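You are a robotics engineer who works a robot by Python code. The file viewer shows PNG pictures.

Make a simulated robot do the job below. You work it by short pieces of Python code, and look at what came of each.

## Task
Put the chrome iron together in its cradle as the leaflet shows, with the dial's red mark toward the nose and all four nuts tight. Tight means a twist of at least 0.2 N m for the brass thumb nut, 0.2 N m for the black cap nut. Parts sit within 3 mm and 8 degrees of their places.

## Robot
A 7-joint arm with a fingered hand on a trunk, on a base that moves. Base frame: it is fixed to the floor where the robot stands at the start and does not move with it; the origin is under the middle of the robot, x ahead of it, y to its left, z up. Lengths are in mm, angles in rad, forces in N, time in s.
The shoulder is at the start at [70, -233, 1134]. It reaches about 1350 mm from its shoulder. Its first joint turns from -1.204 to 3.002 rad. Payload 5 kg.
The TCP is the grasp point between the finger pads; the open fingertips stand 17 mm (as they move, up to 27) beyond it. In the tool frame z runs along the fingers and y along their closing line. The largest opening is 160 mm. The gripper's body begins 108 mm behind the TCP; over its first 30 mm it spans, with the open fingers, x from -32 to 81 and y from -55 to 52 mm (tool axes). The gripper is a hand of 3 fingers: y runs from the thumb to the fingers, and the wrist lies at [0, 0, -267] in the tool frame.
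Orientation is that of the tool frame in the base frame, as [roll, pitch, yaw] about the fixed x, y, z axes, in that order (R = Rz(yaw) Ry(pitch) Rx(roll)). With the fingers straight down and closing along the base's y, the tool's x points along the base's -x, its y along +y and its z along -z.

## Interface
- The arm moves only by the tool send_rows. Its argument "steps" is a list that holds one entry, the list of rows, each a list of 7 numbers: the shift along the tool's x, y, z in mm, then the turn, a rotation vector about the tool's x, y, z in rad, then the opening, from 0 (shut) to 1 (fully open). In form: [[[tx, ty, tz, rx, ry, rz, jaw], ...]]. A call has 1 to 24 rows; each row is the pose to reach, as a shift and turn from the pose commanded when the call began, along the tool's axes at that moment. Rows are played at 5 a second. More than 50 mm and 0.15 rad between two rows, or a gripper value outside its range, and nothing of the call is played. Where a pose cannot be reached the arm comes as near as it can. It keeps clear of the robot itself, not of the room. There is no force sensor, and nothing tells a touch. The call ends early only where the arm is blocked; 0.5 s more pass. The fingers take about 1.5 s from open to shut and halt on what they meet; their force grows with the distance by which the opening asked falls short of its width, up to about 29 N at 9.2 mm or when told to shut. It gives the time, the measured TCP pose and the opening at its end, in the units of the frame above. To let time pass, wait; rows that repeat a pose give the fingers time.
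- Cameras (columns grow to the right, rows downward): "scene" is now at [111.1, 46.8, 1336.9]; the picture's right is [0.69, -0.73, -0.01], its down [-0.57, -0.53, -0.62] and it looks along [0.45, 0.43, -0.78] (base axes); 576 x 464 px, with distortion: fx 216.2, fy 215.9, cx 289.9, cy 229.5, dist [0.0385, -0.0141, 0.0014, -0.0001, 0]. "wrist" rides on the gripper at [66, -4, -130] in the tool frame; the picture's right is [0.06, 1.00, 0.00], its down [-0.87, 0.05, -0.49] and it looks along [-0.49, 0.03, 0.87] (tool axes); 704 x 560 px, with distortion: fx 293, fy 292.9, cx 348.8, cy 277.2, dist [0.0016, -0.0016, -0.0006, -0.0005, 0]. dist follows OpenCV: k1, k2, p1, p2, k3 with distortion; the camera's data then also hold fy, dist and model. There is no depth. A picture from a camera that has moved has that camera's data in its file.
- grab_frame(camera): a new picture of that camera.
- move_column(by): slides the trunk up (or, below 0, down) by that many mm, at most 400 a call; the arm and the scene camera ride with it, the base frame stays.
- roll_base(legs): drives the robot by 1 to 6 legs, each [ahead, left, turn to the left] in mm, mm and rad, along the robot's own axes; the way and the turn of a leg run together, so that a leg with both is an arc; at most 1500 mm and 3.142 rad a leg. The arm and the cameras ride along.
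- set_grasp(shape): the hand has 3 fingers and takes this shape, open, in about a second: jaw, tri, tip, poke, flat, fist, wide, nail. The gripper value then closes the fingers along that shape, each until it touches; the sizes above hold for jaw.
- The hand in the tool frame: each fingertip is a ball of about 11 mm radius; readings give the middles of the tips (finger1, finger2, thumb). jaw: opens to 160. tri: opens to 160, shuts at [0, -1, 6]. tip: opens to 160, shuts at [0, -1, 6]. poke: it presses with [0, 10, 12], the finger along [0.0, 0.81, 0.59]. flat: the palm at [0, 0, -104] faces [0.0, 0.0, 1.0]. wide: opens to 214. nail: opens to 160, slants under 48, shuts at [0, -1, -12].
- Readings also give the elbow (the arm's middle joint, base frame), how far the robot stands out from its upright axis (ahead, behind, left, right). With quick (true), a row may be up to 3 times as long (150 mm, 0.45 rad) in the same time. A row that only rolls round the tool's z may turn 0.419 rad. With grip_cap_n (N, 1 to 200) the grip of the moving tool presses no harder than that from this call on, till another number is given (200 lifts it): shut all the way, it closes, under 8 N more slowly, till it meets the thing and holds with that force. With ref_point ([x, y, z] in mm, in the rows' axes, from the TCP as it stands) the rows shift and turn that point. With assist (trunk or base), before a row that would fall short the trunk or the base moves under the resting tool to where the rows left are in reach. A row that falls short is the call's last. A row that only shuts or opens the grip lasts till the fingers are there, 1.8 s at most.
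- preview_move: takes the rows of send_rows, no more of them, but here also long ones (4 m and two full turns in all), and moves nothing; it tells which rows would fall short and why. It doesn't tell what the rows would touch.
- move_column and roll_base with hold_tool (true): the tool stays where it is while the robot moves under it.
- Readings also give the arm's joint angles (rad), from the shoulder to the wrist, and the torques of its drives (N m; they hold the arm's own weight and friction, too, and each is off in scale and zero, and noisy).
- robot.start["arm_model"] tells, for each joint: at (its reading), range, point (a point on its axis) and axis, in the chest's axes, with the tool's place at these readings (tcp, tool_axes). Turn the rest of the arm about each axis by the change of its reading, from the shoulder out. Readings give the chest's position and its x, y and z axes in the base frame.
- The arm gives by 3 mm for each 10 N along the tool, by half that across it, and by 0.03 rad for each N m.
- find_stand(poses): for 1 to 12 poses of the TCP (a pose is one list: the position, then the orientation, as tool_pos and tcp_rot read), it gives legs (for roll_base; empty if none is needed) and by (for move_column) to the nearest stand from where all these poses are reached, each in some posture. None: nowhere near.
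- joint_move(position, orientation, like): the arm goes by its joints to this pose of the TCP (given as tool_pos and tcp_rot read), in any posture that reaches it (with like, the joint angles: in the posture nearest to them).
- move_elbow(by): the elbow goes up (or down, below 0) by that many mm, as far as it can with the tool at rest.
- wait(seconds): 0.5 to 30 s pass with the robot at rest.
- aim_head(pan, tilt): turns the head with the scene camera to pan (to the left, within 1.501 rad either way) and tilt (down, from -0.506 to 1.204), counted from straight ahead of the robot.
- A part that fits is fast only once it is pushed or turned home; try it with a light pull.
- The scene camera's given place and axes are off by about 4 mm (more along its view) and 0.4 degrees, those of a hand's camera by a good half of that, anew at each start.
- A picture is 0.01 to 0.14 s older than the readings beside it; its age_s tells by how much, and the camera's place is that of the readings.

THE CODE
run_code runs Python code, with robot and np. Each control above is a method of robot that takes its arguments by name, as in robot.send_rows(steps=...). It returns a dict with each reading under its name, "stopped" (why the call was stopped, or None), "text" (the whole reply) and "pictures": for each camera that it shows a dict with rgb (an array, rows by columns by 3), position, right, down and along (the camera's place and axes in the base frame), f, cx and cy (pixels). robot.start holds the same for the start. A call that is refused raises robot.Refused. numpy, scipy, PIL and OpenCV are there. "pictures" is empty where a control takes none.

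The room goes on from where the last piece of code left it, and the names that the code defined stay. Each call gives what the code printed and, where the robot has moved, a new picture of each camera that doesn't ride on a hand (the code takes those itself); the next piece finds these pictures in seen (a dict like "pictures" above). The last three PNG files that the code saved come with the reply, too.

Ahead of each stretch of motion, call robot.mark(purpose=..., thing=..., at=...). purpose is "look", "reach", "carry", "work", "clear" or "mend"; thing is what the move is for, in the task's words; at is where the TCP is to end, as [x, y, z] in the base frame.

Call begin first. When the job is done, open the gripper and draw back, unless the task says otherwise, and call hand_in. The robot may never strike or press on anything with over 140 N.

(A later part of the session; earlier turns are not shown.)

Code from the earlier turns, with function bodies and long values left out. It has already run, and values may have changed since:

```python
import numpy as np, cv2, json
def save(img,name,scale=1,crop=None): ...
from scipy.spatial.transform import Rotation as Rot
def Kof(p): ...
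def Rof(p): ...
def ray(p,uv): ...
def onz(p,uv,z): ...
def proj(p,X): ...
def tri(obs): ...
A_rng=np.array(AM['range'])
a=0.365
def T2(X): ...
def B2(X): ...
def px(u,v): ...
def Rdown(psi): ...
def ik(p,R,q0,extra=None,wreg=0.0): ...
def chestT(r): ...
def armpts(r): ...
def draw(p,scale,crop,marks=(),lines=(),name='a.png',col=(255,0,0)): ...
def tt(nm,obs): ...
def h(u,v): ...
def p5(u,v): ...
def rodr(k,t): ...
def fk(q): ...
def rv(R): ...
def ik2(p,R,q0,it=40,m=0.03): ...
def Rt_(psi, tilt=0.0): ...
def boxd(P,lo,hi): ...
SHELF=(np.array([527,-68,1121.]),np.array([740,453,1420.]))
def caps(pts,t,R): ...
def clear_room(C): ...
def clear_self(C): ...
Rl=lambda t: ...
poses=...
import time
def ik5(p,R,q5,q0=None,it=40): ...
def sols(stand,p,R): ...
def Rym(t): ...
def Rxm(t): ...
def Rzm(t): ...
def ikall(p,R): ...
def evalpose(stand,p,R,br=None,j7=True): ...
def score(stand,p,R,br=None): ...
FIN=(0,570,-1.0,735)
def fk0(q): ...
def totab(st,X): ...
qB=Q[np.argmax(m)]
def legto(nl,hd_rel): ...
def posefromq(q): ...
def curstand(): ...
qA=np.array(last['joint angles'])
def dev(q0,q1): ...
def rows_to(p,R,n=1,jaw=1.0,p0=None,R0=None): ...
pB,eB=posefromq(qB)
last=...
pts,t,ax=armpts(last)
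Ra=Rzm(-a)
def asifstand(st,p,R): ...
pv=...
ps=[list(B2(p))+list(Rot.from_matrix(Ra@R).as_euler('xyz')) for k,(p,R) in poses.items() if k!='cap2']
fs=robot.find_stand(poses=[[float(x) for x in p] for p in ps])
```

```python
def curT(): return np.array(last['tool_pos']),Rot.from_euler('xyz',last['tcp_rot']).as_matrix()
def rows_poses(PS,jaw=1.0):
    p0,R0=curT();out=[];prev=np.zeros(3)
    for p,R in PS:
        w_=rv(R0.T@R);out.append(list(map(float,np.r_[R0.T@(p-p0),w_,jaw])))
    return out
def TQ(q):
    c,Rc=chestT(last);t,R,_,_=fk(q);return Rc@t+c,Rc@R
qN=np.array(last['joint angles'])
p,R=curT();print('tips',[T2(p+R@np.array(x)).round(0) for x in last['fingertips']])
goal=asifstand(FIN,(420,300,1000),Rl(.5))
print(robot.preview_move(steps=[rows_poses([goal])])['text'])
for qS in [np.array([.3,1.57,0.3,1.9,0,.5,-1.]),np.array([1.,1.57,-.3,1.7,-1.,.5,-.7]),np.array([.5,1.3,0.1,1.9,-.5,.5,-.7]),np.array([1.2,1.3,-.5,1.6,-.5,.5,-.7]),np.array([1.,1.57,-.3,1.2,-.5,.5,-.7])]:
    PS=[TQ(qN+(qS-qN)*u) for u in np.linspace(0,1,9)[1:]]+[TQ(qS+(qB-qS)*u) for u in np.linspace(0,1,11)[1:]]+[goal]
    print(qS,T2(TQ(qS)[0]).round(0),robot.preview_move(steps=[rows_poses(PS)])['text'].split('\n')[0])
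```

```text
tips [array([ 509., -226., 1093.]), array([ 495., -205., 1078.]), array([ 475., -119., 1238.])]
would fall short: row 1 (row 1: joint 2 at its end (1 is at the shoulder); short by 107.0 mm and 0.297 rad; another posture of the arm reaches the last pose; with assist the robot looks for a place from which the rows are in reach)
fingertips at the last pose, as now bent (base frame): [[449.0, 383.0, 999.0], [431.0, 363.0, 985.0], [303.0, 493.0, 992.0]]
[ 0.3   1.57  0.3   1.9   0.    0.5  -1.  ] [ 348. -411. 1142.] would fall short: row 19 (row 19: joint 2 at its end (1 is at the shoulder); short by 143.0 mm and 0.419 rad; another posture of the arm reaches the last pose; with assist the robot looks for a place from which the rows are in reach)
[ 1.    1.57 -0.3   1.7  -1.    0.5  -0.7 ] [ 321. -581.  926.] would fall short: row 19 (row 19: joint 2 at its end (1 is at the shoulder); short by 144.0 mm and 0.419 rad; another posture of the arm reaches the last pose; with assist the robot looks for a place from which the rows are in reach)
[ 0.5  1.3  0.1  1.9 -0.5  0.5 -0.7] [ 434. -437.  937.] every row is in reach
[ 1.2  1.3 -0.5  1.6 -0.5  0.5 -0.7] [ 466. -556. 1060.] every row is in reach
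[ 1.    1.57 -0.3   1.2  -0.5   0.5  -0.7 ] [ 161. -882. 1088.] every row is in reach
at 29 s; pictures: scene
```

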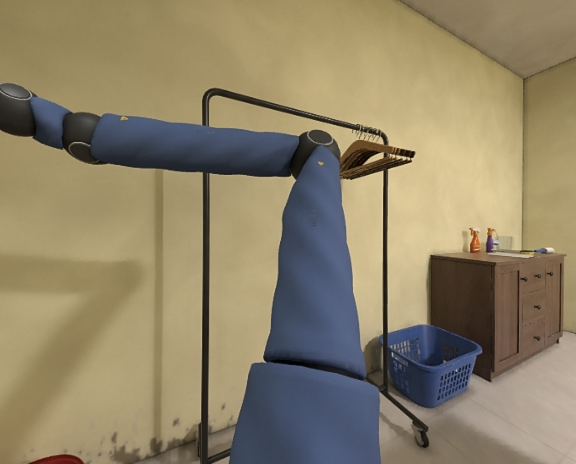

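```python
goal2=asifstand(FIN,(394,200,1000),Rl(0.))
st=curstand()
def handclear(p,R):
    P=T2(np.array([p+R@np.array(x) for x in [[0,92,5],[0,-92,5],[0,70,-50],[0,-70,-50],[0,0,-130],[66,0,-130],[0,0,-267]]]));rr=np.array([25,15,28,18,55,25,42])
    return (np.minimum(np.minimum(boxd(P,*SHELF),732-P[:,0]),boxd(P,np.array([316,-226,770.]),np.array([740,610,860.])))-rr).min()
qB2=qB.copy()
res=[]
for q1 in (.5,.9,1.3):
  for q2 in (1.15,1.3,1.45):
    for s3 in (.7,1.0):
      for q4 in (1.8,2.05):
        qS=np.array([q1,q2,s3-q1,q4,-.3,.5,-1.1])
        PS=[TQ(qN+(qS-qN)*u) for u in np.linspace(0,1,9)[1:]]+[TQ(qS+(qB-qS)*u) for u in np.linspace(0,1,11)[1:]]
        L=np.linalg.norm(np.diff([x[0] for x in PS],axis=0),axis=1).sum()
        tx=robot.preview_move(steps=[rows_poses(PS+[goal,goal2])])['text']
        print(qS[:4],T2(TQ(qS)[0]).round(0),round(L),round(min(handclear(*x) for x in PS)),tx[:70].split('\n')[0])
```

```text
[0.5  1.15 0.2  1.8 ] [ 396. -515. 1022.] 1125 -25 every row is in reach
[0.5  1.15 0.2  2.05] [ 388. -330. 1028.] 792 -25 every row is in reach
[0.5  1.15 0.5  1.8 ] [ 233. -524. 1172.] 1162 -17 every row is in reach
[0.5  1.15 0.5  2.05] [ 246. -340. 1163.] 818 -13 every row is in reach
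[0.5 1.3 0.2 1.8] [ 373. -511. 1062.] 1080 -25 every row is in reach
[0.5  1.3  0.2  2.05] [ 378. -327. 1047.] 762 -25 every row is in reach
[0.5 1.3 0.5 1.8] [ 220. -492. 1222.] 1107 -14 every row is in reach
[0.5  1.3  0.5  2.05] [ 245. -311. 1190.] 778 -10 would fall short: row 19, 20 (row 19: joint 2 at its end (1 is at the 
[0.5  1.45 0.2  1.8 ] [ 352. -502. 1103.] 1035 -25 every row is in reach
[0.5  1.45 0.2  2.05] [ 369. -321. 1066.] 734 -22 would fall short: row 19, 20 (row 19: joint 2 at its end (1 is at the 
[0.5  1.45 0.5  1.8 ] [ 213. -453. 1268.] 1060 -11 would fall short: row 19, 20 (row 19: joint 2 at its end (1 is at the 
[0.5  1.45 0.5  2.05] [ 247. -279. 1214.] 750 -10 would fall short: row 19, 20 (row 19: joint 2 at its end (1 is at the 
[ 0.9   1.15 -0.2   1.8 ] [ 471. -420. 1071.] 1020 -25 would fall short: row 19, 20 (row 19: joint 2 at its end (1 is at the 
[ 0.9   1.15 -0.2   2.05] [ 441. -238. 1057.] 759 -25 every row is in reach
[0.9  1.15 0.1  1.8 ] [ 313. -433. 1226.] 926 -17 every row is in reach
[0.9  1.15 0.1  2.05] [ 303. -251. 1197.] 652 -12 every row is in reach
[ 0.9  1.3 -0.2  1.8] [ 426. -452. 1090.] 1011 -25 every row is in reach
[ 0.9   1.3  -0.2   2.05] [ 416. -269. 1062.] 753 -25 every row is in reach
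[0.9 1.3 0.1 1.8] [ 275. -434. 1252.] 927 -13 every row is in reach
[0.9  1.3  0.1  2.05] [ 284. -254. 1208.] 657 -10 would fall short: row 19, 20 (row 19: joint 2 at its end (1 is at the 
[ 0.9   1.45 -0.2   1.8 ] [ 378. -476. 1114.] 1010 -25 every row is in reach
[ 0.9   1.45 -0.2   2.05] [ 388. -296. 1071.] 752 -21 every row is in reach
[0.9  1.45 0.1  1.8 ] [ 239. -427. 1279.] 947 -10 would fall short: row 19, 20 (row 19: joint 2 at its end (1 is at the 
[0.9  1.45 0.1  2.05] [ 266. -254. 1220.] 672 -10 would fall short: row 19, 20 (row 19: joint 2 at its end (1 is at the 
[ 1.3   1.15 -0.6   1.8 ] [ 520. -329. 1114.] 1013 -25 every row is in reach
[ 1.3   1.15 -0.6   2.05] [ 475. -153. 1076.] 794 -25 every row is in reach
[ 1.3   1.15 -0.3   1.8 ] [ 369. -330. 1276.] 873 -16 would fall short: row 19, 20 (row 19: joint 2 at its end (1 is at the 
[ 1.3   1.15 -0.3   2.05] [ 343. -155. 1222.] 650 -11 would fall short: row 19, 20 (row 19: joint 2 at its end (1 is at the 
[ 1.3  1.3 -0.6  1.8] [ 463. -395. 1119.] 1023 -25 every row is in reach
[ 1.3   1.3  -0.6   2.05] [ 443. -216. 1075.] 799 -25 every row is in reach
[ 1.3  1.3 -0.3  1.8] [ 317. -369. 1283.] 889 -11 would fall short: row 19, 20 (row 19: joint 2 at its end (1 is at the 
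[ 1.3   1.3  -0.3   2.05] [ 316. -194. 1223.] 665 -10 would fall short: row 19, 20 (row 19: joint 2 at its end (1 is at the 
[ 1.3   1.45 -0.6   1.8 ] [ 397. -451. 1127.] 1045 -25 every row is in reach
[ 1.3   1.45 -0.6   2.05] [ 402. -273. 1077.] 814 -20 would fall short: row 19, 20 (row 19: joint 2 at its end (1 is at the 
[ 1.3   1.45 -0.3   1.8 ] [ 260. -399. 1293.] 924 -10 would fall short: row 19, 20 (row 19: joint 2 at its end (1 is at the 
[ 1.3   1.45 -0.3   2.05] [ 282. -228. 1227.] 690 -10 would fall short: row 19, 20 (row 19: joint 2 at its end (1 is at the
at 29 s; pictures: scene
```

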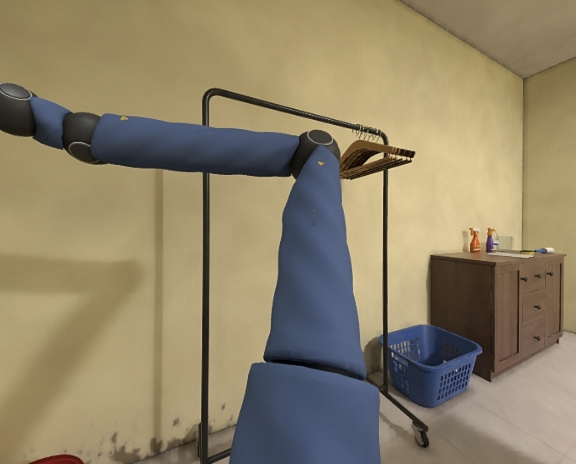

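```python
from scipy.interpolate import PchipInterpolator
from scipy.spatial.transform import Slerp
JAW=[1.0]
def plan(PS,step=40.,astep=0.12,jaw=None,ease=True,smooth=True):
    """PS: waypoints (p,R[,jaw]) in base frame; returns list of (p,R,jaw) rows"""
    p0,R0=curT();P=[p0];Rs=[R0];J=[JAW[0]]
    for x in PS:
        P.append(np.array(x[0],float));Rs.append(x[1]);J.append(x[2] if len(x)>2 else (J[-1] if jaw is None else jaw))
    P=np.array(P)
    seg=[max(np.linalg.norm(P[i+1]-P[i])/step,np.linalg.norm(rv(Rs[i].T@Rs[i+1]))/astep,abs(J[i+1]-J[i])*6,1e-3) for i in range(len(P)-1)]
    S=np.r_[0,np.cumsum(seg)]
    f=PchipInterpolator(S,P) if smooth and len(P)>2 else (lambda x:np.array([np.interp(x,S,P[:,k]) for k in range(3)]).T)
    sl=Slerp(S,Rot.from_matrix(np.array(Rs)))
    n=int(np.ceil(S[-1]+(1.0 if ease and S[-1]>1 else 0)))
    while True:
        v=np.ones(n)
        if ease and n>2: v[0]=v[-1]=0.5
        u=np.minimum(np.cumsum(v)/v.sum()*S[-1],S[-1]);Pu=f(u);Ru=sl(u).as_matrix()
        if np.linalg.norm(np.diff(np.vstack([p0,Pu]),axis=0),axis=1).max()<48:break
        n+=1
    return [(Pu[i],Ru[i],float(np.clip(np.interp(u[i],S,J),0,1))) for i in range(n)]
def torows(L,p0,R0): return [list(map(float,np.r_[R0.T@(p-p0),rv(R0.T@R),j])) for p,R,j in L]
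def play(L,**kw):
    global last
    p0,R0=curT()
    while L:
        k=min(24,len(L))
        if len(L)>24: k=int(np.ceil(len(L)/np.ceil(len(L)/24)))
        while k>1 and max(np.linalg.norm(rv(R0.T@x[1])) for x in L[:k])>2.9:k-=1
        rows=torows(L[:k],p0,R0)
        last=robot.send_rows(steps=[rows],**kw);JAW[0]=rows[-1][6]
        if last['stopped']: print('STOPPED',last['stopped']);break
        p0,R0=L[k-1][0],L[k-1][1];L=L[k:]
    return last
def status():
    p,R=curT();print('t',last['clock'],'tcp',T2(p).round(1),'q',last['joint angles'],'elbow',T2(last['elbow']).round(0),'open',last['opening'],'stopped',last['stopped'])
qS=np.array([.6,1.15,.2,1.9,-.3,.5,-1.1])
PS=[TQ(qN+(qS-qN)*u) for u in np.linspace(0,1,7)[1:]]
print([round(handclear(*x)) for x in PS],[T2(x[0]).round(0) for x in PS])
L=plan(PS);print(len(L),robot.preview_move(steps=[torows(L,*curT())])['text'])
robot.mark(purpose='reach',thing='working posture for the iron assembly',at=PS[-1][0].tolist())
play(L);status()
```

```text
[154, 242, 246, 240, 223, 197] [array([ 431., -237., 1191.]), array([ 388., -304., 1194.]), array([ 357., -359., 1180.]), array([ 343., -400., 1153.]), array([ 348., -423., 1122.]), array([ 368., -425., 1092.])]
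12 every row is in reach
fingertips at the last pose, as now bent (base frame): [[525.0, -221.0, 1020.0], [501.0, -205.0, 1026.0], [484.0, -313.0, 1172.0]]
t 31.9 tcp [ 366.8 -425.5 1093. ] q [0.183, 1.691, 0.047, 1.906, 0.579, 0.449, -0.756] elbow [-306. -416.  811.] open 160.0 stopped None
at 32 s; pictures: scene
```

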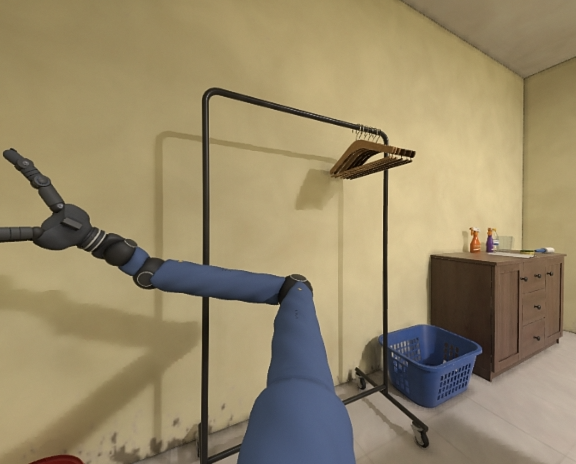

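```python
qN=np.array(last['joint angles'])
for pb in [(250,180,1230),(220,130,1200)]:
  Q,m,cr,cs,E=evalpose(FIN,pb,Rl(1.2),0);qB=Q[np.argmax(m)];print(qB,T2(TQ(qB)[0]))
  for qV in [qS,np.array([.7,1.0,0.,1.9,-.3,.5,-1.1]),np.array([1.,1.1,-.3,1.95,-.3,.5,-1.2])]:
    PS=[TQ(qV+(qB-qV)*u) for u in np.linspace(0,1,7)[1:]]
    L=plan(PS,jaw=1.0)
    tx=robot.preview_move(steps=[rows_poses([x[:2] for x in L]+[goal,goal2])])['text']
    print(len(L),[round(handclear(*x)) for x in PS],[T2(x[0]).round(0).tolist() for x in PS],tx.split('\n')[0][:80])
```

```text
[ 2.515  0.819 -1.13   1.96  -1.081  0.461 -2.251] [ 403.283   85.488 1230.58 ]
19 [189, 147, 62, 10, 23, 52] [[407.0, -340.0, 1135.0], [433.0, -236.0, 1178.0], [443.0, -128.0, 1211.0], [439.0, -29.0, 1227.0], [426.0, 46.0, 1230.0], [403.0, 85.0, 1231.0]] would fall short: row 20, 21 (row 20: joint 2 at its end (1 is at the shoulder);
22 [133, 82, 1, -13, 12, 52] [[486.0, -276.0, 1098.0], [492.0, -170.0, 1152.0], [483.0, -72.0, 1188.0], [464.0, 7.0, 1209.0], [437.0, 61.0, 1220.0], [403.0, 85.0, 1231.0]] would fall short: row 23, 24 (row 23: joint 2 at its end (1 is at the shoulder);
21 [121, 55, -6, -6, 17, 52] [[488.0, -199.0, 1119.0], [486.0, -123.0, 1157.0], [475.0, -51.0, 1185.0], [458.0, 11.0, 1204.0], [434.0, 57.0, 1218.0], [403.0, 85.0, 1231.0]] would fall short: row 22, 23 (row 22: joint 2 at its end (1 is at the shoulder);
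[ 2.548  0.944 -1.262  2.005 -0.982  0.509 -2.304] [ 399.716   26.389 1200.285]
19 [185, 149, 72, 25, 27, 55] [[407.0, -334.0, 1133.0], [431.0, -232.0, 1169.0], [439.0, -132.0, 1192.0], [435.0, -50.0, 1202.0], [422.0, 5.0, 1201.0], [400.0, 26.0, 1200.0]] would fall short: row 20, 21 (row 20: joint 2 at its end (1 is at the shoulder);
21 [129, 90, 21, -10, 15, 55] [[485.0, -271.0, 1094.0], [489.0, -168.0, 1141.0], [479.0, -81.0, 1169.0], [460.0, -17.0, 1183.0], [434.0, 19.0, 1191.0], [400.0, 26.0, 1200.0]] would fall short: row 22, 23 (row 22: joint 2 at its end (1 is at the shoulder);
21 [126, 68, 19, -1, 21, 55] [[485.0, -199.0, 1113.0], [482.0, -128.0, 1143.0], [470.0, -66.0, 1164.0], [453.0, -18.0, 1178.0], [430.0, 13.0, 1189.0], [400.0, 26.0, 1200.0]] would fall short: row 22, 23 (row 22: joint 2 at its end (1 is at the shoulder);
at 32 s; pictures: scene
```

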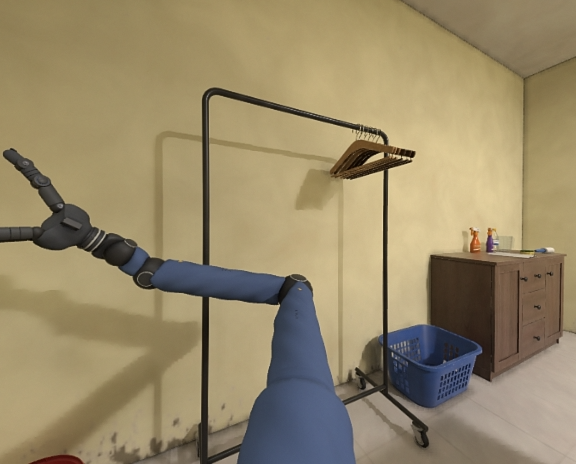

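```python
def manifold():
    c,Rc=chestT(last);t,R,_,_=fk(np.array(last['joint angles']));Q,E,P5=ikall(t,R)
    m=np.minimum(Q-A_rng[:,0],A_rng[:,1]-Q).min(1);k=m>-0.0
    return Q[k],T2(E[k]@Rc.T+c)
Q,E=manifold();o=np.argsort(E[:,2])
for i in o:
    if 450<E[i,2]<850: print(Q[i].round(2),E[i].round(0))
```

```text
[ 0.89  0.71  0.48  1.87 -1.04  0.33 -1.36] [  58. -416.  502.]
[ 0.86  0.76  0.44  1.88 -0.96  0.36 -1.34] [  29. -422.  503.]
[ 0.93  0.66  0.52  1.87 -1.13  0.3  -1.39] [  88. -409.  503.]
[ 0.82  0.81  0.41  1.89 -0.88  0.38 -1.31] [   1. -426.  505.]
[ 0.79  0.86  0.38  1.89 -0.8   0.4  -1.28] [ -26. -430.  509.]
[ 0.98  0.6   0.57  1.85 -1.23  0.26 -1.41] [ 125. -400.  511.]
[ 0.76  0.9   0.35  1.9  -0.73  0.42 -1.26] [ -49. -434.  515.]
[ 1.03  0.54  0.62  1.84 -1.34  0.21 -1.44] [ 162. -389.  520.]
[ 0.74  0.95  0.33  1.9  -0.65  0.44 -1.23] [ -72. -437.  522.]
[ 0.71  0.99  0.3   1.91 -0.58  0.45 -1.2 ] [ -94. -439.  531.]
[ 0.68  1.03  0.27  1.91 -0.51  0.46 -1.18] [-115. -441.  540.]
[ 0.66  1.07  0.25  1.91 -0.44  0.47 -1.15] [-134. -442.  551.]
[ 0.63  1.11  0.23  1.91 -0.38  0.48 -1.13] [-153. -442.  562.]
[ 0.61  1.15  0.21  1.92 -0.31  0.49 -1.1 ] [-171. -443.  575.]
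[ 0.59  1.19  0.18  1.92 -0.24  0.49 -1.07] [-188. -442.  588.]
[ 0.56  1.23  0.16  1.92 -0.17  0.5  -1.05] [-204. -442.  602.]
[ 0.54  1.27  0.14  1.92 -0.11  0.5  -1.02] [-218. -441.  617.]
[ 0.52  1.31  0.11  1.92 -0.04  0.5  -0.99] [-232. -440.  633.]
[ 0.51  1.35  0.09  1.92  0.03  0.5  -0.97] [-245. -439.  649.]
[ 0.49  1.39  0.06  1.92  0.09  0.5  -0.94] [-256. -437.  666.]
[ 0.48  1.43  0.03  1.92  0.16  0.5  -0.92] [-267. -435.  684.]
[ 0.49  1.47 -0.02  1.92  0.23  0.49 -0.89] [-276. -432.  703.]
[ 0.54  1.51 -0.12  1.92  0.29  0.49 -0.86] [-284. -430.  722.]
[ 1.    1.55 -0.63  1.91  0.36  0.48 -0.84] [-291. -427.  742.]
[-0.01  1.6   0.34  1.91  0.43  0.47 -0.81] [-297. -423.  763.]
[ 0.16  1.65  0.13  1.91  0.5   0.46 -0.79] [-302. -419.  785.]
[ 0.19  1.69  0.06  1.91  0.57  0.45 -0.76] [-305. -415.  807.]
[ 0.19  1.73  0.01  1.9   0.64  0.44 -0.73] [-308. -410.  830.]
at 32 s; pictures: none, as the robot has not moved
```

```python
robot.mark(purpose='reach',thing='working posture for the iron assembly',at=last['tool_pos'])
last=robot.move_elbow(by=-230);status()
qN=np.array(last['joint angles'])
for pb in [(250,180,1230),(220,130,1200)]:
    Q,m,cr,cs,E=evalpose(FIN,pb,Rl(1.2),0);qB=Q[np.argmax(m)]
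    PS=[TQ(qN+(qB-qN)*u) for u in np.linspace(0,1,7)[1:]]
    L=plan(PS,jaw=1.0)
    tx=robot.preview_move(steps=[rows_poses([x[:2] for x in L]+[goal,goal2])])['text']
    print(len(L),[round(handclear(*x)) for x in PS],[T2(x[0]).round(0).tolist() for x in PS],tx.split('\n')[0][:80])
```

```text
t 35.0 tcp [ 368.5 -426.7 1092.4] q [-0.215, 1.613, 0.565, 1.899, 0.419, 0.468, -0.796] elbow [-292. -425.  755.] open 160.0 stopped None
20 [224, 220, 214, 98, 16, 52] [[342.0, -435.0, 1108.0], [363.0, -400.0, 1124.0], [406.0, -301.0, 1162.0], [434.0, -155.0, 1204.0], [431.0, -8.0, 1221.0], [403.0, 86.0, 1216.0]] would fall short: row 21, 22 (row 21: joint 2 at its end (1 is at the shoulder);
19 [215, 208, 199, 115, 35, 55] [[347.0, -424.0, 1106.0], [365.0, -385.0, 1119.0], [401.0, -293.0, 1147.0], [426.0, -165.0, 1177.0], [425.0, -44.0, 1188.0], [400.0, 26.0, 1185.0]] would fall short: row 20, 21 (row 20: joint 2 at its end (1 is at the shoulder);
at 35 s; pictures: scene
```

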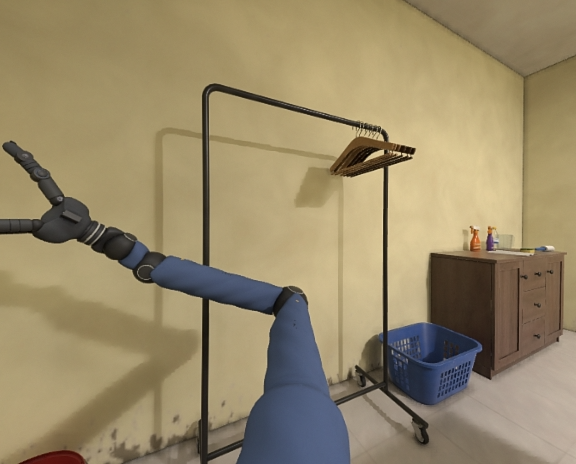

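```python
qN=np.array(last['joint angles'])
q=np.array([1.9,1.15,-0.85,1.95,-0.7,0.5,-1.6])
print([ (T2(TQ(qN+(q-qN)*u)[0]).round(0).tolist(),round(handclear(*TQ(qN+(q-qN)*u)))) for u in np.linspace(0,1,6)],dev(qN,q))
q=np.array([1.9,1.3,-1.0,1.95,-0.6,0.5,-1.6])
print([ (T2(TQ(qN+(q-qN)*u)[0]).round(0).tolist(),round(handclear(*TQ(qN+(q-qN)*u)))) for u in np.linspace(0,1,6)],dev(qN,q))
q=np.array([1.9,1.25,-0.9,1.9,-0.6,0.6,-1.5])
print([ (T2(TQ(qN+(q-qN)*u)[0]).round(0).tolist(),round(handclear(*TQ(qN+(q-qN)*u)))) for u in np.linspace(0,1,6)],dev(qN,q))
```

```text
[([367.0, -417.0, 1099.0], 196), ([350.0, -428.0, 1104.0], 213), ([363.0, -405.0, 1111.0], 206), ([394.0, -341.0, 1131.0], 189), ([423.0, -245.0, 1157.0], 178), ([432.0, -142.0, 1178.0], 103)] (np.float64(17.64863365410355), np.float64(0.0))
[([367.0, -417.0, 1099.0], 196), ([359.0, -425.0, 1098.0], 206), ([371.0, -409.0, 1098.0], 199), ([397.0, -366.0, 1104.0], 181), ([422.0, -303.0, 1116.0], 165), ([433.0, -237.0, 1127.0], 158)] (np.float64(13.064329225927807), np.float64(1.4464073157877806))
[([367.0, -417.0, 1099.0], 196), ([349.0, -426.0, 1107.0], 213), ([355.0, -409.0, 1116.0], 212), ([375.0, -361.0, 1135.0], 201), ([395.0, -287.0, 1160.0], 199), ([401.0, -205.0, 1185.0], 164)] (np.float64(21.556834140999925), np.float64(0.0))
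at 35 s; pictures: none, as the robot has not moved
```

```python
pM,eM=posefromq(q)
robot.mark(purpose='reach',thing='working posture for the iron assembly',at=pM.tolist())
try:
    last=robot.joint_move(position=pM.tolist(),orientation=eM.tolist(),like=q.tolist());status()
except robot.Refused as e: print('refused',e)
```

```text
t 39.2 tcp [ 402.  -204.9 1185.7] q [0.194, 2.403, -0.056, 1.887, 0.911, 0.524, -0.92] elbow [-277. -226. 1134.] open 160.0 stopped None
at 39 s; pictures: scene
```

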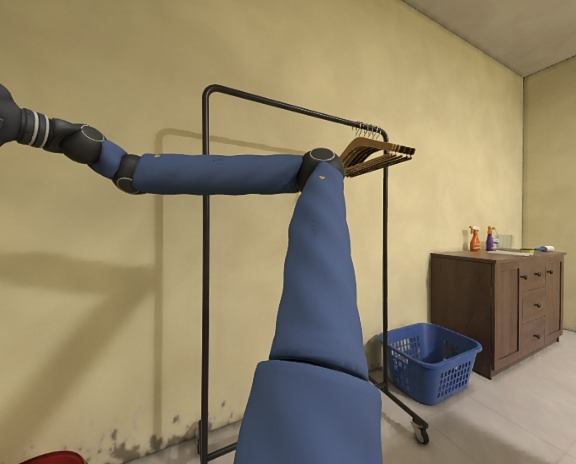

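```python
def track(q,PS,wt=np.ones(7),m=0.005,sub=4,null=None):
    """PS in chest frame; plain least-norm tracking"""
    q=q.copy();out=[];lo=A_rng[:,0]+m;hi=A_rng[:,1]-m;pp,Rp=fk(q)[:2]
    for p,R in PS:
        w_=rv(Rp.T@R)
        for u in np.linspace(0,1,sub+1)[1:]:
            pi_=pp+(p-pp)*u;Ri=Rp@Rot.from_rotvec(w_*u).as_matrix()
            for k in range(4):
                t,Rt,pts,ax=fk(q);e=np.r_[pi_-t,300*rv(Ri@Rt.T)]
                J=np.vstack([np.cross(ax,t-pts).T,300*ax.T])*wt
                for rep in range(3):
                    dq=wt*(J.T@np.linalg.solve(J@J.T+25*np.eye(6),e))
                    bad=((q<=lo)&(dq<0))|((q>=hi)&(dq>0))
                    if not bad.any():break
                    J[:,bad]=0
                q=np.clip(q+dq,lo,hi)
        pp,Rp=p,R;out.append(q.copy())
    return np.array(out)
q0=np.array([0.148,2.464,0.133,1.923,0.518,0.496,-1.152]);qS=np.array([.6,1.15,.2,1.9,-.3,.5,-1.1])
print(track(q0,[fk(q0+(qS-q0)*u)[:2] for u in np.linspace(0,1,7)[1:]])[-1],'real [0.183, 1.691, 0.047, 1.906, 0.579, 0.449, -0.756]')
```

```text
[ 0.13   1.708  0.063  1.886  0.626  0.454 -0.734] real [0.183, 1.691, 0.047, 1.906, 0.579, 0.449, -0.756]
at 39 s; pictures: none, as the robot has not moved
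```

```python
def tochest(PS):
    c,Rc=chestT(last);return [(Rc.T@(x[0]-c),Rc.T@x[1]) for x in PS]
def armclear(q,st=None):
    c,Rc=chestT(last);t,R,pts,ax=fk(q);C=caps(pts,t,R);C[:,:3]=T2(C[:,:3]@Rc.T+c);return clear_room(C),C
qN=np.array(last['joint angles'])
pBt,RBt=asifstand(FIN,(200,130,1180),Rl(1.2));print(T2(pBt))
res=[];rng=np.random.default_rng(1);t0=time.time()
while time.time()-t0<50:
    qV=np.array([rng.uniform(0,1.),rng.uniform(.5,1.2),0,rng.uniform(1.7,2.2),rng.uniform(-.6,.4),.5,-1.1]);qV[2]=rng.uniform(.3,1.)-qV[0]
    pV,RV=TQ(qV);pT=T2(pV)
    if pT[0]>430 or pT[2]<900: continue
    pW=(pV+pBt)/2;pWt=T2(pW);pWt[0]=min(pWt[0],380);RW=Slerp([0,1],Rot.from_matrix([RV,RBt]))(0.5).as_matrix()
    L=plan([(pV,RV),(B2(pWt),RW),(pBt,RBt)],step=46,astep=.14,jaw=1.)
    Qs=track(qN,tochest(L),sub=1)
    res.append((len(L),Qs[:,1].min(),Qs[-1],qV,pT,L))
ok=[x for x in res if x[2][1]<1.3];print(len(res),len(ok));ok.sort(key=lambda x:x[0])
for x in ok[:14]: print(x[0],round(x[1],2),x[2].round(2),x[3].round(2),x[4].round(0),round(min(handclear(*y[:2]) for y in x[5])))
```

```text
[ 383.688   16.938 1165.508]
694 60
26 0.91 [ 2.29  0.91 -0.89  2.04 -1.21  0.45 -2.34] [ 0.59  0.94  0.23  2.17  0.36  0.5  -1.1 ] [ 168. -279. 1156.] 71
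27 0.91 [ 2.28  0.91 -0.88  2.04 -1.22  0.45 -2.34] [ 0.62  0.77  0.36  2.19  0.11  0.5  -1.1 ] [ 160. -284. 1148.] 71
29 0.88 [ 2.23  0.88 -0.81  2.04 -1.28  0.43 -2.35] [ 0.39  0.59  0.47  2.17 -0.17  0.5  -1.1 ] [ 265. -350. 1005.] 71
29 0.89 [ 2.25  0.89 -0.83  2.04 -1.26  0.44 -2.35] [ 0.48  0.8   0.44  2.17  0.09  0.5  -1.1 ] [ 175. -330. 1113.] 71
31 0.89 [ 2.25  0.89 -0.84  2.04 -1.25  0.44 -2.35] [ 0.54  1.05  0.3   2.    0.29  0.5  -1.1 ] [ 188. -392. 1178.] 71
32 0.89 [ 2.25  0.89 -0.83  2.04 -1.26  0.44 -2.35] [ 0.43  0.59  0.46  2.18  0.09  0.5  -1.1 ] [ 187. -366. 1045.] 71
32 0.88 [ 2.24  0.88 -0.81  2.04 -1.27  0.44 -2.35] [ 0.46  0.68  0.48  2.09 -0.08  0.5  -1.1 ] [ 226. -401. 1063.] 71
33 0.87 [ 2.22  0.87 -0.78  2.04 -1.29  0.43 -2.36] [ 0.31  0.79  0.37  2.09  0.09  0.5  -1.1 ] [ 280. -409. 1001.] 71
34 0.91 [ 2.28  0.91 -0.87  2.04 -1.22  0.45 -2.34] [ 0.5   0.62  0.32  2.16  0.39  0.5  -1.1 ] [ 151. -376. 1071.] 71
36 0.89 [ 2.24  0.89 -0.82  2.04 -1.27  0.44 -2.35] [ 0.51  0.95  0.35  1.93  0.21  0.5  -1.1 ] [ 207. -469. 1140.] 71
37 0.9 [ 2.26  0.9  -0.86  2.04 -1.24  0.45 -2.35] [ 0.58  0.77  0.39  1.99  0.23  0.5  -1.1 ] [ 158. -450. 1138.] 71
40 1.01 [ 2.95  1.01 -1.82  2.07 -0.63  0.58 -2.2 ] [ 0.24  0.74  0.52  2.16  0.36  0.5  -1.1 ] [ 121. -417. 1033.] 71
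40 0.85 [ 2.19  0.85 -0.73  2.03 -1.33  0.42 -2.36] [ 0.04  0.95  0.73  2.17  0.35  0.5  -1.1 ] [  86. -379. 1085.] 71
41 0.99 [ 2.49  0.99 -1.18  2.06 -1.01  0.51 -2.3 ] [ 0.42  0.85  0.5   2.06  0.37  0.5  -1.1 ] [  81. -428. 1130.] 71
at 39 s; pictures: none, as the robot has not moved
```

```python
goal3=asifstand(FIN,(420,300,1100),Rl(.6))
print(robot.preview_move(steps=[rows_poses([goal3])])['text'].split('\n')[0][:80])
for x in ok[:8]:
    L=x[5];Qs=track(qN,tochest(L),sub=1);k=min(20,len(L))
    tail=[y[:2] for y in L[k:]];tail=[tail[len(tail)//2],tail[-1]]
    tx=robot.preview_move(steps=[rows_poses([y[:2] for y in L[:k]]+tail+[goal3,goal2])])['text'].split('\n')[0][:70]
    print(x[0],x[4].round(0),tx);print('  q1',Qs[::2,0].round(2));print('  q2',Qs[::2,1].round(2))
```

```text
would fall short: row 1 (row 1: joint 2 at its end (1 is at the shoulder); short
26 [ 168. -279. 1156.] every row is in reach
  q1 [0.2  0.3  0.39 0.44 0.43 0.55 0.71 0.95 1.23 1.52 1.8  2.04 2.24]
  q2 [2.34 2.13 1.96 1.82 1.51 1.38 1.41 1.4  1.35 1.29 1.2  1.08 0.95]
27 [ 160. -284. 1148.] every row is in reach
  q1 [0.2  0.3  0.41 0.49 0.48 0.51 0.62 0.82 1.1  1.39 1.68 1.93 2.15 2.28]
  q2 [2.34 2.13 1.96 1.83 1.68 1.5  1.48 1.44 1.38 1.33 1.24 1.14 1.01 0.91]
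29 [ 265. -350. 1005.] every row is in reach
  q1 [0.18 0.18 0.18 0.18 0.14 0.18 0.25 0.38 0.61 0.92 1.25 1.56 1.84 2.08 2.23]
  q2 [2.34 2.13 1.95 1.79 1.61 1.45 1.49 1.5  1.46 1.39 1.32 1.22 1.11 0.98 0.88]
29 [ 175. -330. 1113.] every row is in reach
  q1 [0.2  0.29 0.41 0.51 0.54 0.54 0.55 0.55 0.63 1.02 1.35 1.65 1.9  2.11 2.25]
  q2 [2.34 2.14 1.98 1.87 1.77 1.66 1.66 1.63 1.49 1.4  1.32 1.23 1.11 0.99 0.89]
31 [ 188. -392. 1178.] every row is in reach
  q1 [0.19 0.25 0.32 0.38 0.42 0.36 0.4  0.57 0.77 1.01 1.27 1.53 1.76 1.96 2.14 2.25]
  q2 [2.35 2.16 2.   1.88 1.78 1.62 1.52 1.5  1.47 1.42 1.37 1.3  1.21 1.1  0.99 0.89]
32 [ 187. -366. 1045.] every row is in reach
  q1 [0.19 0.24 0.32 0.4  0.42 0.43 0.46 0.51 0.59 0.7  0.88 1.13 1.44 1.73 1.99 2.2 ]
  q2 [2.34 2.13 1.95 1.82 1.72 1.59 1.5  1.51 1.52 1.51 1.46 1.39 1.3  1.19 1.06 0.92]
32 [ 226. -401. 1063.] every row is in reach
  q1 [0.19 0.21 0.25 0.31 0.34 0.34 0.37 0.42 0.5  0.66 0.92 1.22 1.52 1.78 2.   2.19]
  q2 [2.34 2.14 1.97 1.83 1.73 1.61 1.56 1.55 1.54 1.49 1.42 1.35 1.26 1.16 1.04 0.92]
33 [ 280. -409. 1001.] every row is in reach
  q1 [0.18 0.16 0.14 0.11 0.05 0.09 0.13 0.18 0.29 0.48 0.76 1.05 1.35 1.63 1.87 2.08 2.22]
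  q2 [2.35 2.16 1.98 1.83 1.68 1.39 1.39 1.45 1.5  1.49 1.43 1.37 1.29 1.19 1.08 0.96 0.87]
at 39 s; pictures: scene
```

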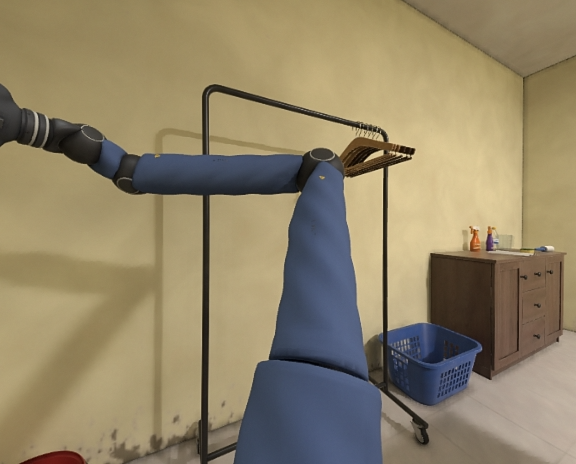

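```python
L=ok[0][5]
print([round(armclear(q)[0]) for q in track(qN,tochest(L),sub=1)])
robot.mark(purpose='reach',thing='working posture for the iron assembly',at=L[-1][0].tolist())
play(L[:13]);status()
if last['joint angles'][1]<1.56:
    play(L[13:]);status()
```

```text
[288, 287, 283, 280, 277, 272, 265, 256, 243, 219, 238, 246, 247, 246, 246, 249, 255, 263, 274, 270, 254, 240, 226, 214, 204, 200]
t 42.5 tcp [ 195.  -240.8 1154.6] q [0.78, 1.443, -0.265, 2.072, 0.796, 0.665, -1.154] elbow [-254. -442.  688.] open 160.0 stopped None
t 45.6 tcp [ 382.9   16.2 1168.4] q [2.26, 0.881, -0.827, 2.037, -1.258, 0.442, -2.346] elbow [ -18. -416.  984.] open 160.0 stopped None
at 46 s; pictures: scene
```

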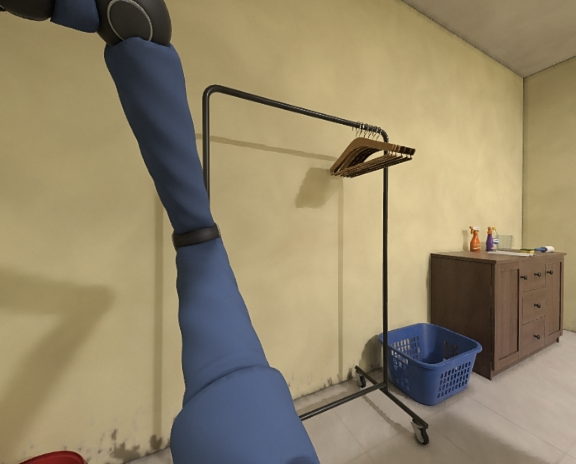

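```python
WP={}
def wrist(name):
    p=robot.grab_frame(camera='wrist')['pictures']['wrist'];p=dict(p);p['tp'],p['tR']=curT();p['tips']=np.array(last['fingertips']);WP[name]=p;return p
def head(name):
    p=dict(robot.grab_frame(camera='scene')['pictures']['scene']);WP[name]=p;return p
save(wrist('w1')['rgb'],'a.png',1.5)
lg=legto((5,560),-0.98);print(lg)
robot.mark(purpose='reach',thing='stand for the iron assembly',at=B2([205,125,1168]).tolist())
last=robot.roll_base(legs=[lg]);status();print(T2(list(last['robot x, y, heading'][:2])+[0]),last['robot x, y, heading'][2]-a)
last=robot.aim_head(pan=0.3,tilt=0.3)
save(wrist('w2')['rgb'],'b.png',1.5);save(head('h2')['rgb'],'c.png',2)
```

```text
[-163.86575168139302, 180.64073010050808, -0.46299999999999997]
t 47.4 tcp [ 210.6  119.2 1167.4] q [2.26, 0.88, -0.831, 2.035, -1.26, 0.442, -2.346] elbow [-340.  -89.  985.] open 160.0 stopped None
[  4.353 563.572   0.   ] -0.976
at 50 s; pictures: scene, a.png, b.png, c.png
```

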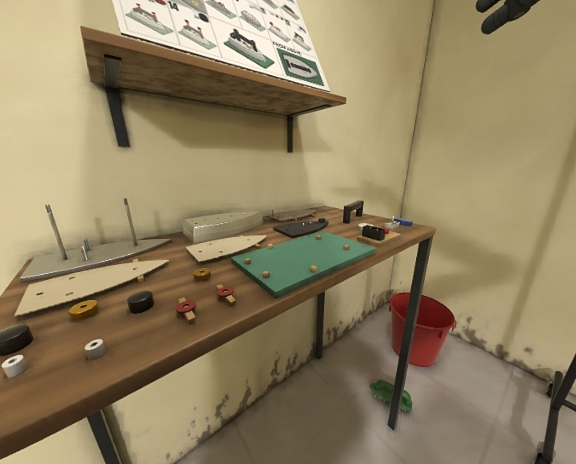

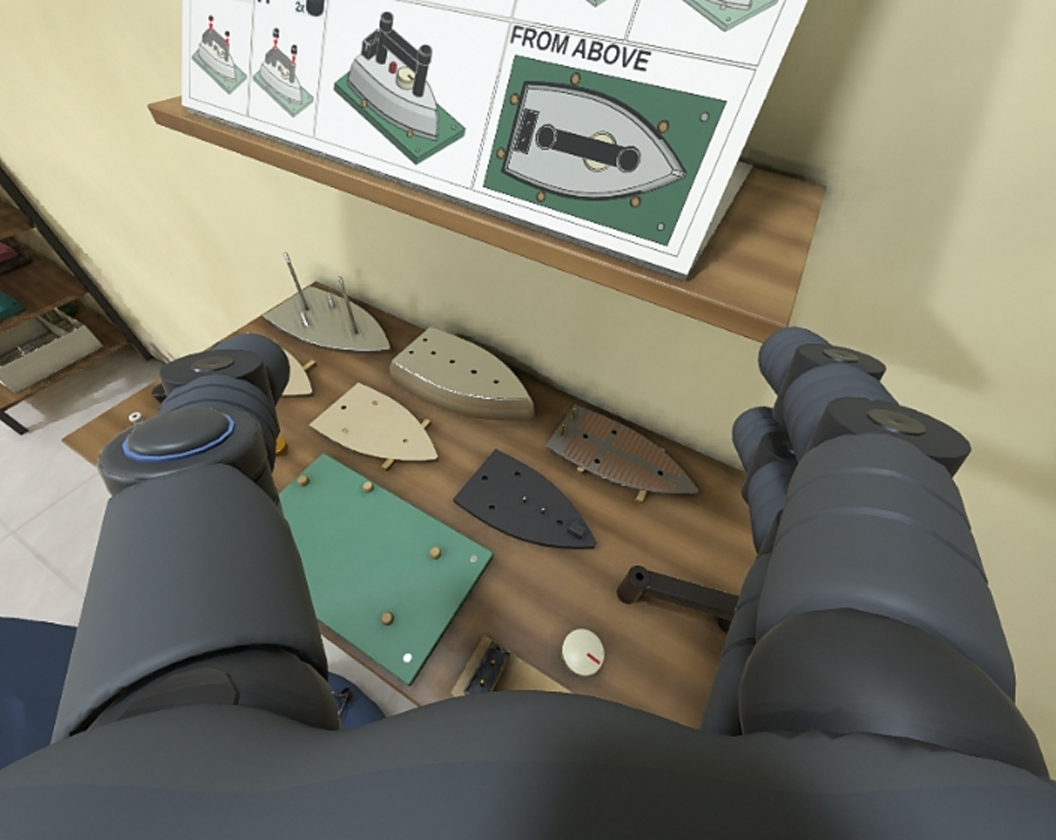

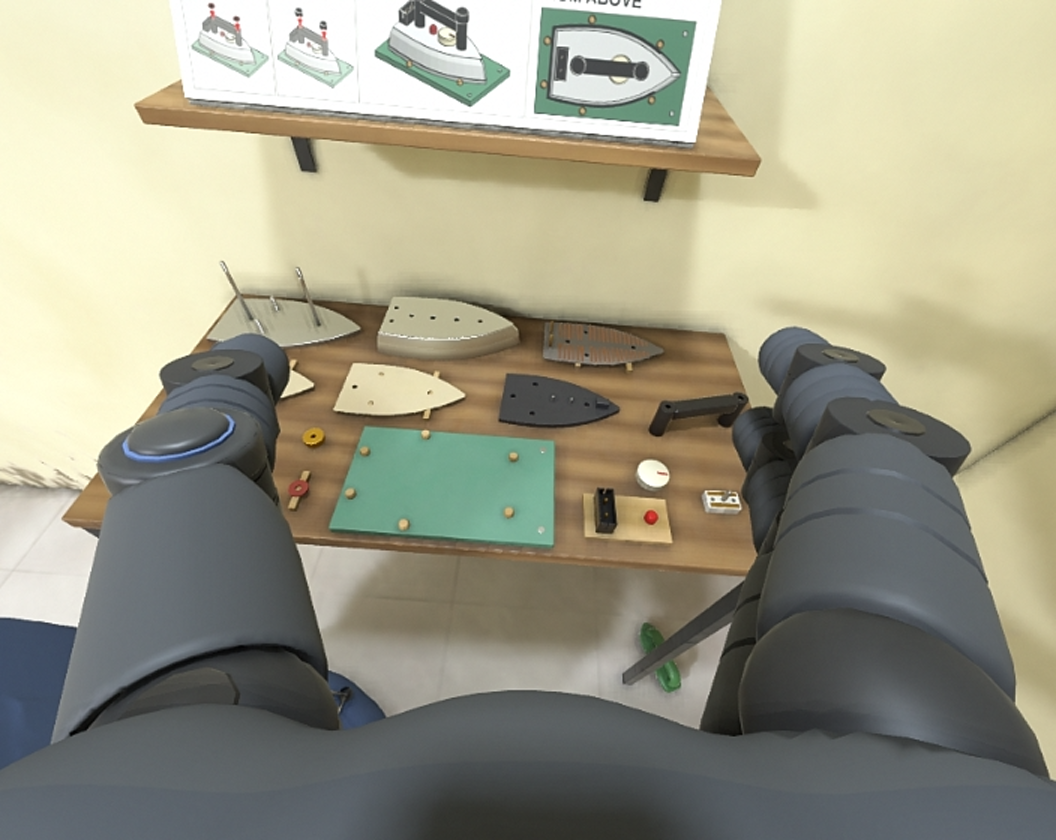

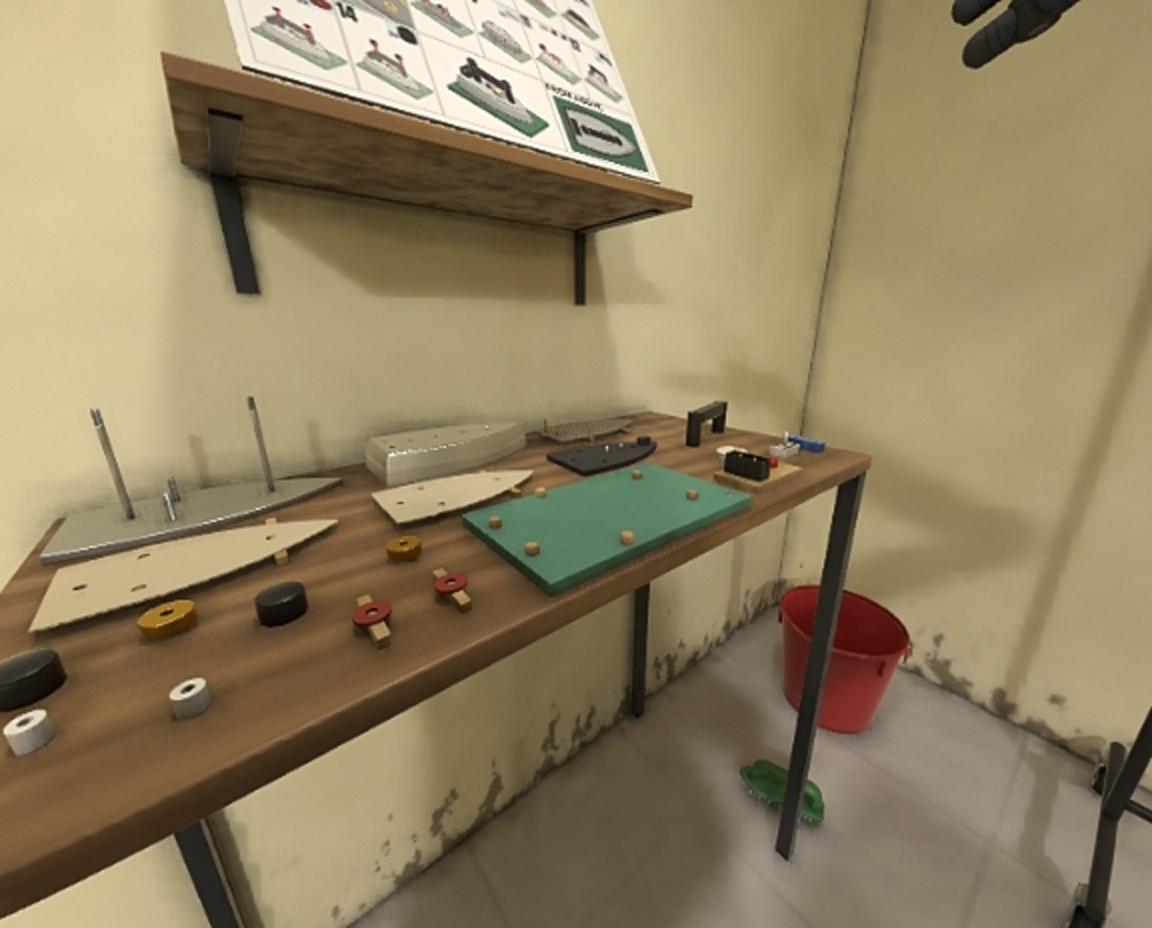

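```python
def W(p,R,j=None): 
    return (B2(p),Ra@R) if j is None else (B2(p),Ra@R,j)
def check(L,show=True):
    q=np.array(last['joint angles']);t,R,_,_=fk(q);p0,R0=curT();c,Rc=chestT(last)
    PS=tochest(L);dR=R0.T@(Rc@R);dp=R0.T@(Rc@t+c-p0)
    PS=[(p+Rr@dp,Rr@dR) for p,Rr in PS]
    Qs=track(q,PS,sub=2);err=max(np.linalg.norm(fk(x)[0]-y[0]) for x,y in zip(Qs,PS))
    cl=[armclear(x)[0] for x in Qs]
    idx=np.unique(np.linspace(0,len(L)-1,min(24,len(L))).round().astype(int))
    tx=robot.preview_move(steps=[torows([L[i] for i in idx],p0,R0)])['text'].split('\n')[0]
    if show: print('rows',len(L),'err %.1f'%err,'clear min %.0f end %.0f'%(min(cl),cl[-1]),'q end',Qs[-1].round(2),'|',tx)
    return tx.startswith('every row')
def go(PS,force=False,jaw=None,step=40.,astep=.12,smooth=True,**kw):
    L=plan(PS,jaw=jaw,step=step,astep=astep,smooth=smooth)
    if check(L) or force: play(L,**kw);status();return True
    print('NOT PLAYED');return False
tg=W((500,195,1306),Rl(1.34))
robot.mark(purpose='look',thing='leaflet',at=tg[0].tolist())
go([W((370,170,1280),Rl(1.3)),tg])
p=wrist('leaf');save(p['rgb'],'a.png',2);save(p['rgb'],'b.png',4,(40,0,360,280));save(p['rgb'],'c.png',4,(340,0,660,280))
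```

```text
rows 10 err 0.0 clear min 103 end 103 q end [ 2.38  0.37 -1.03  1.6  -1.13  0.08 -2.38] | every row is in reach
t 52.2 tcp [ 500.4  195.7 1307. ] q [2.4, 0.389, -1.07, 1.607, -1.094, 0.103, -2.365] elbow [-108.  -13. 1128.] open 160.0 stopped None
at 52 s; pictures: scene, a.png, b.png, c.png
```

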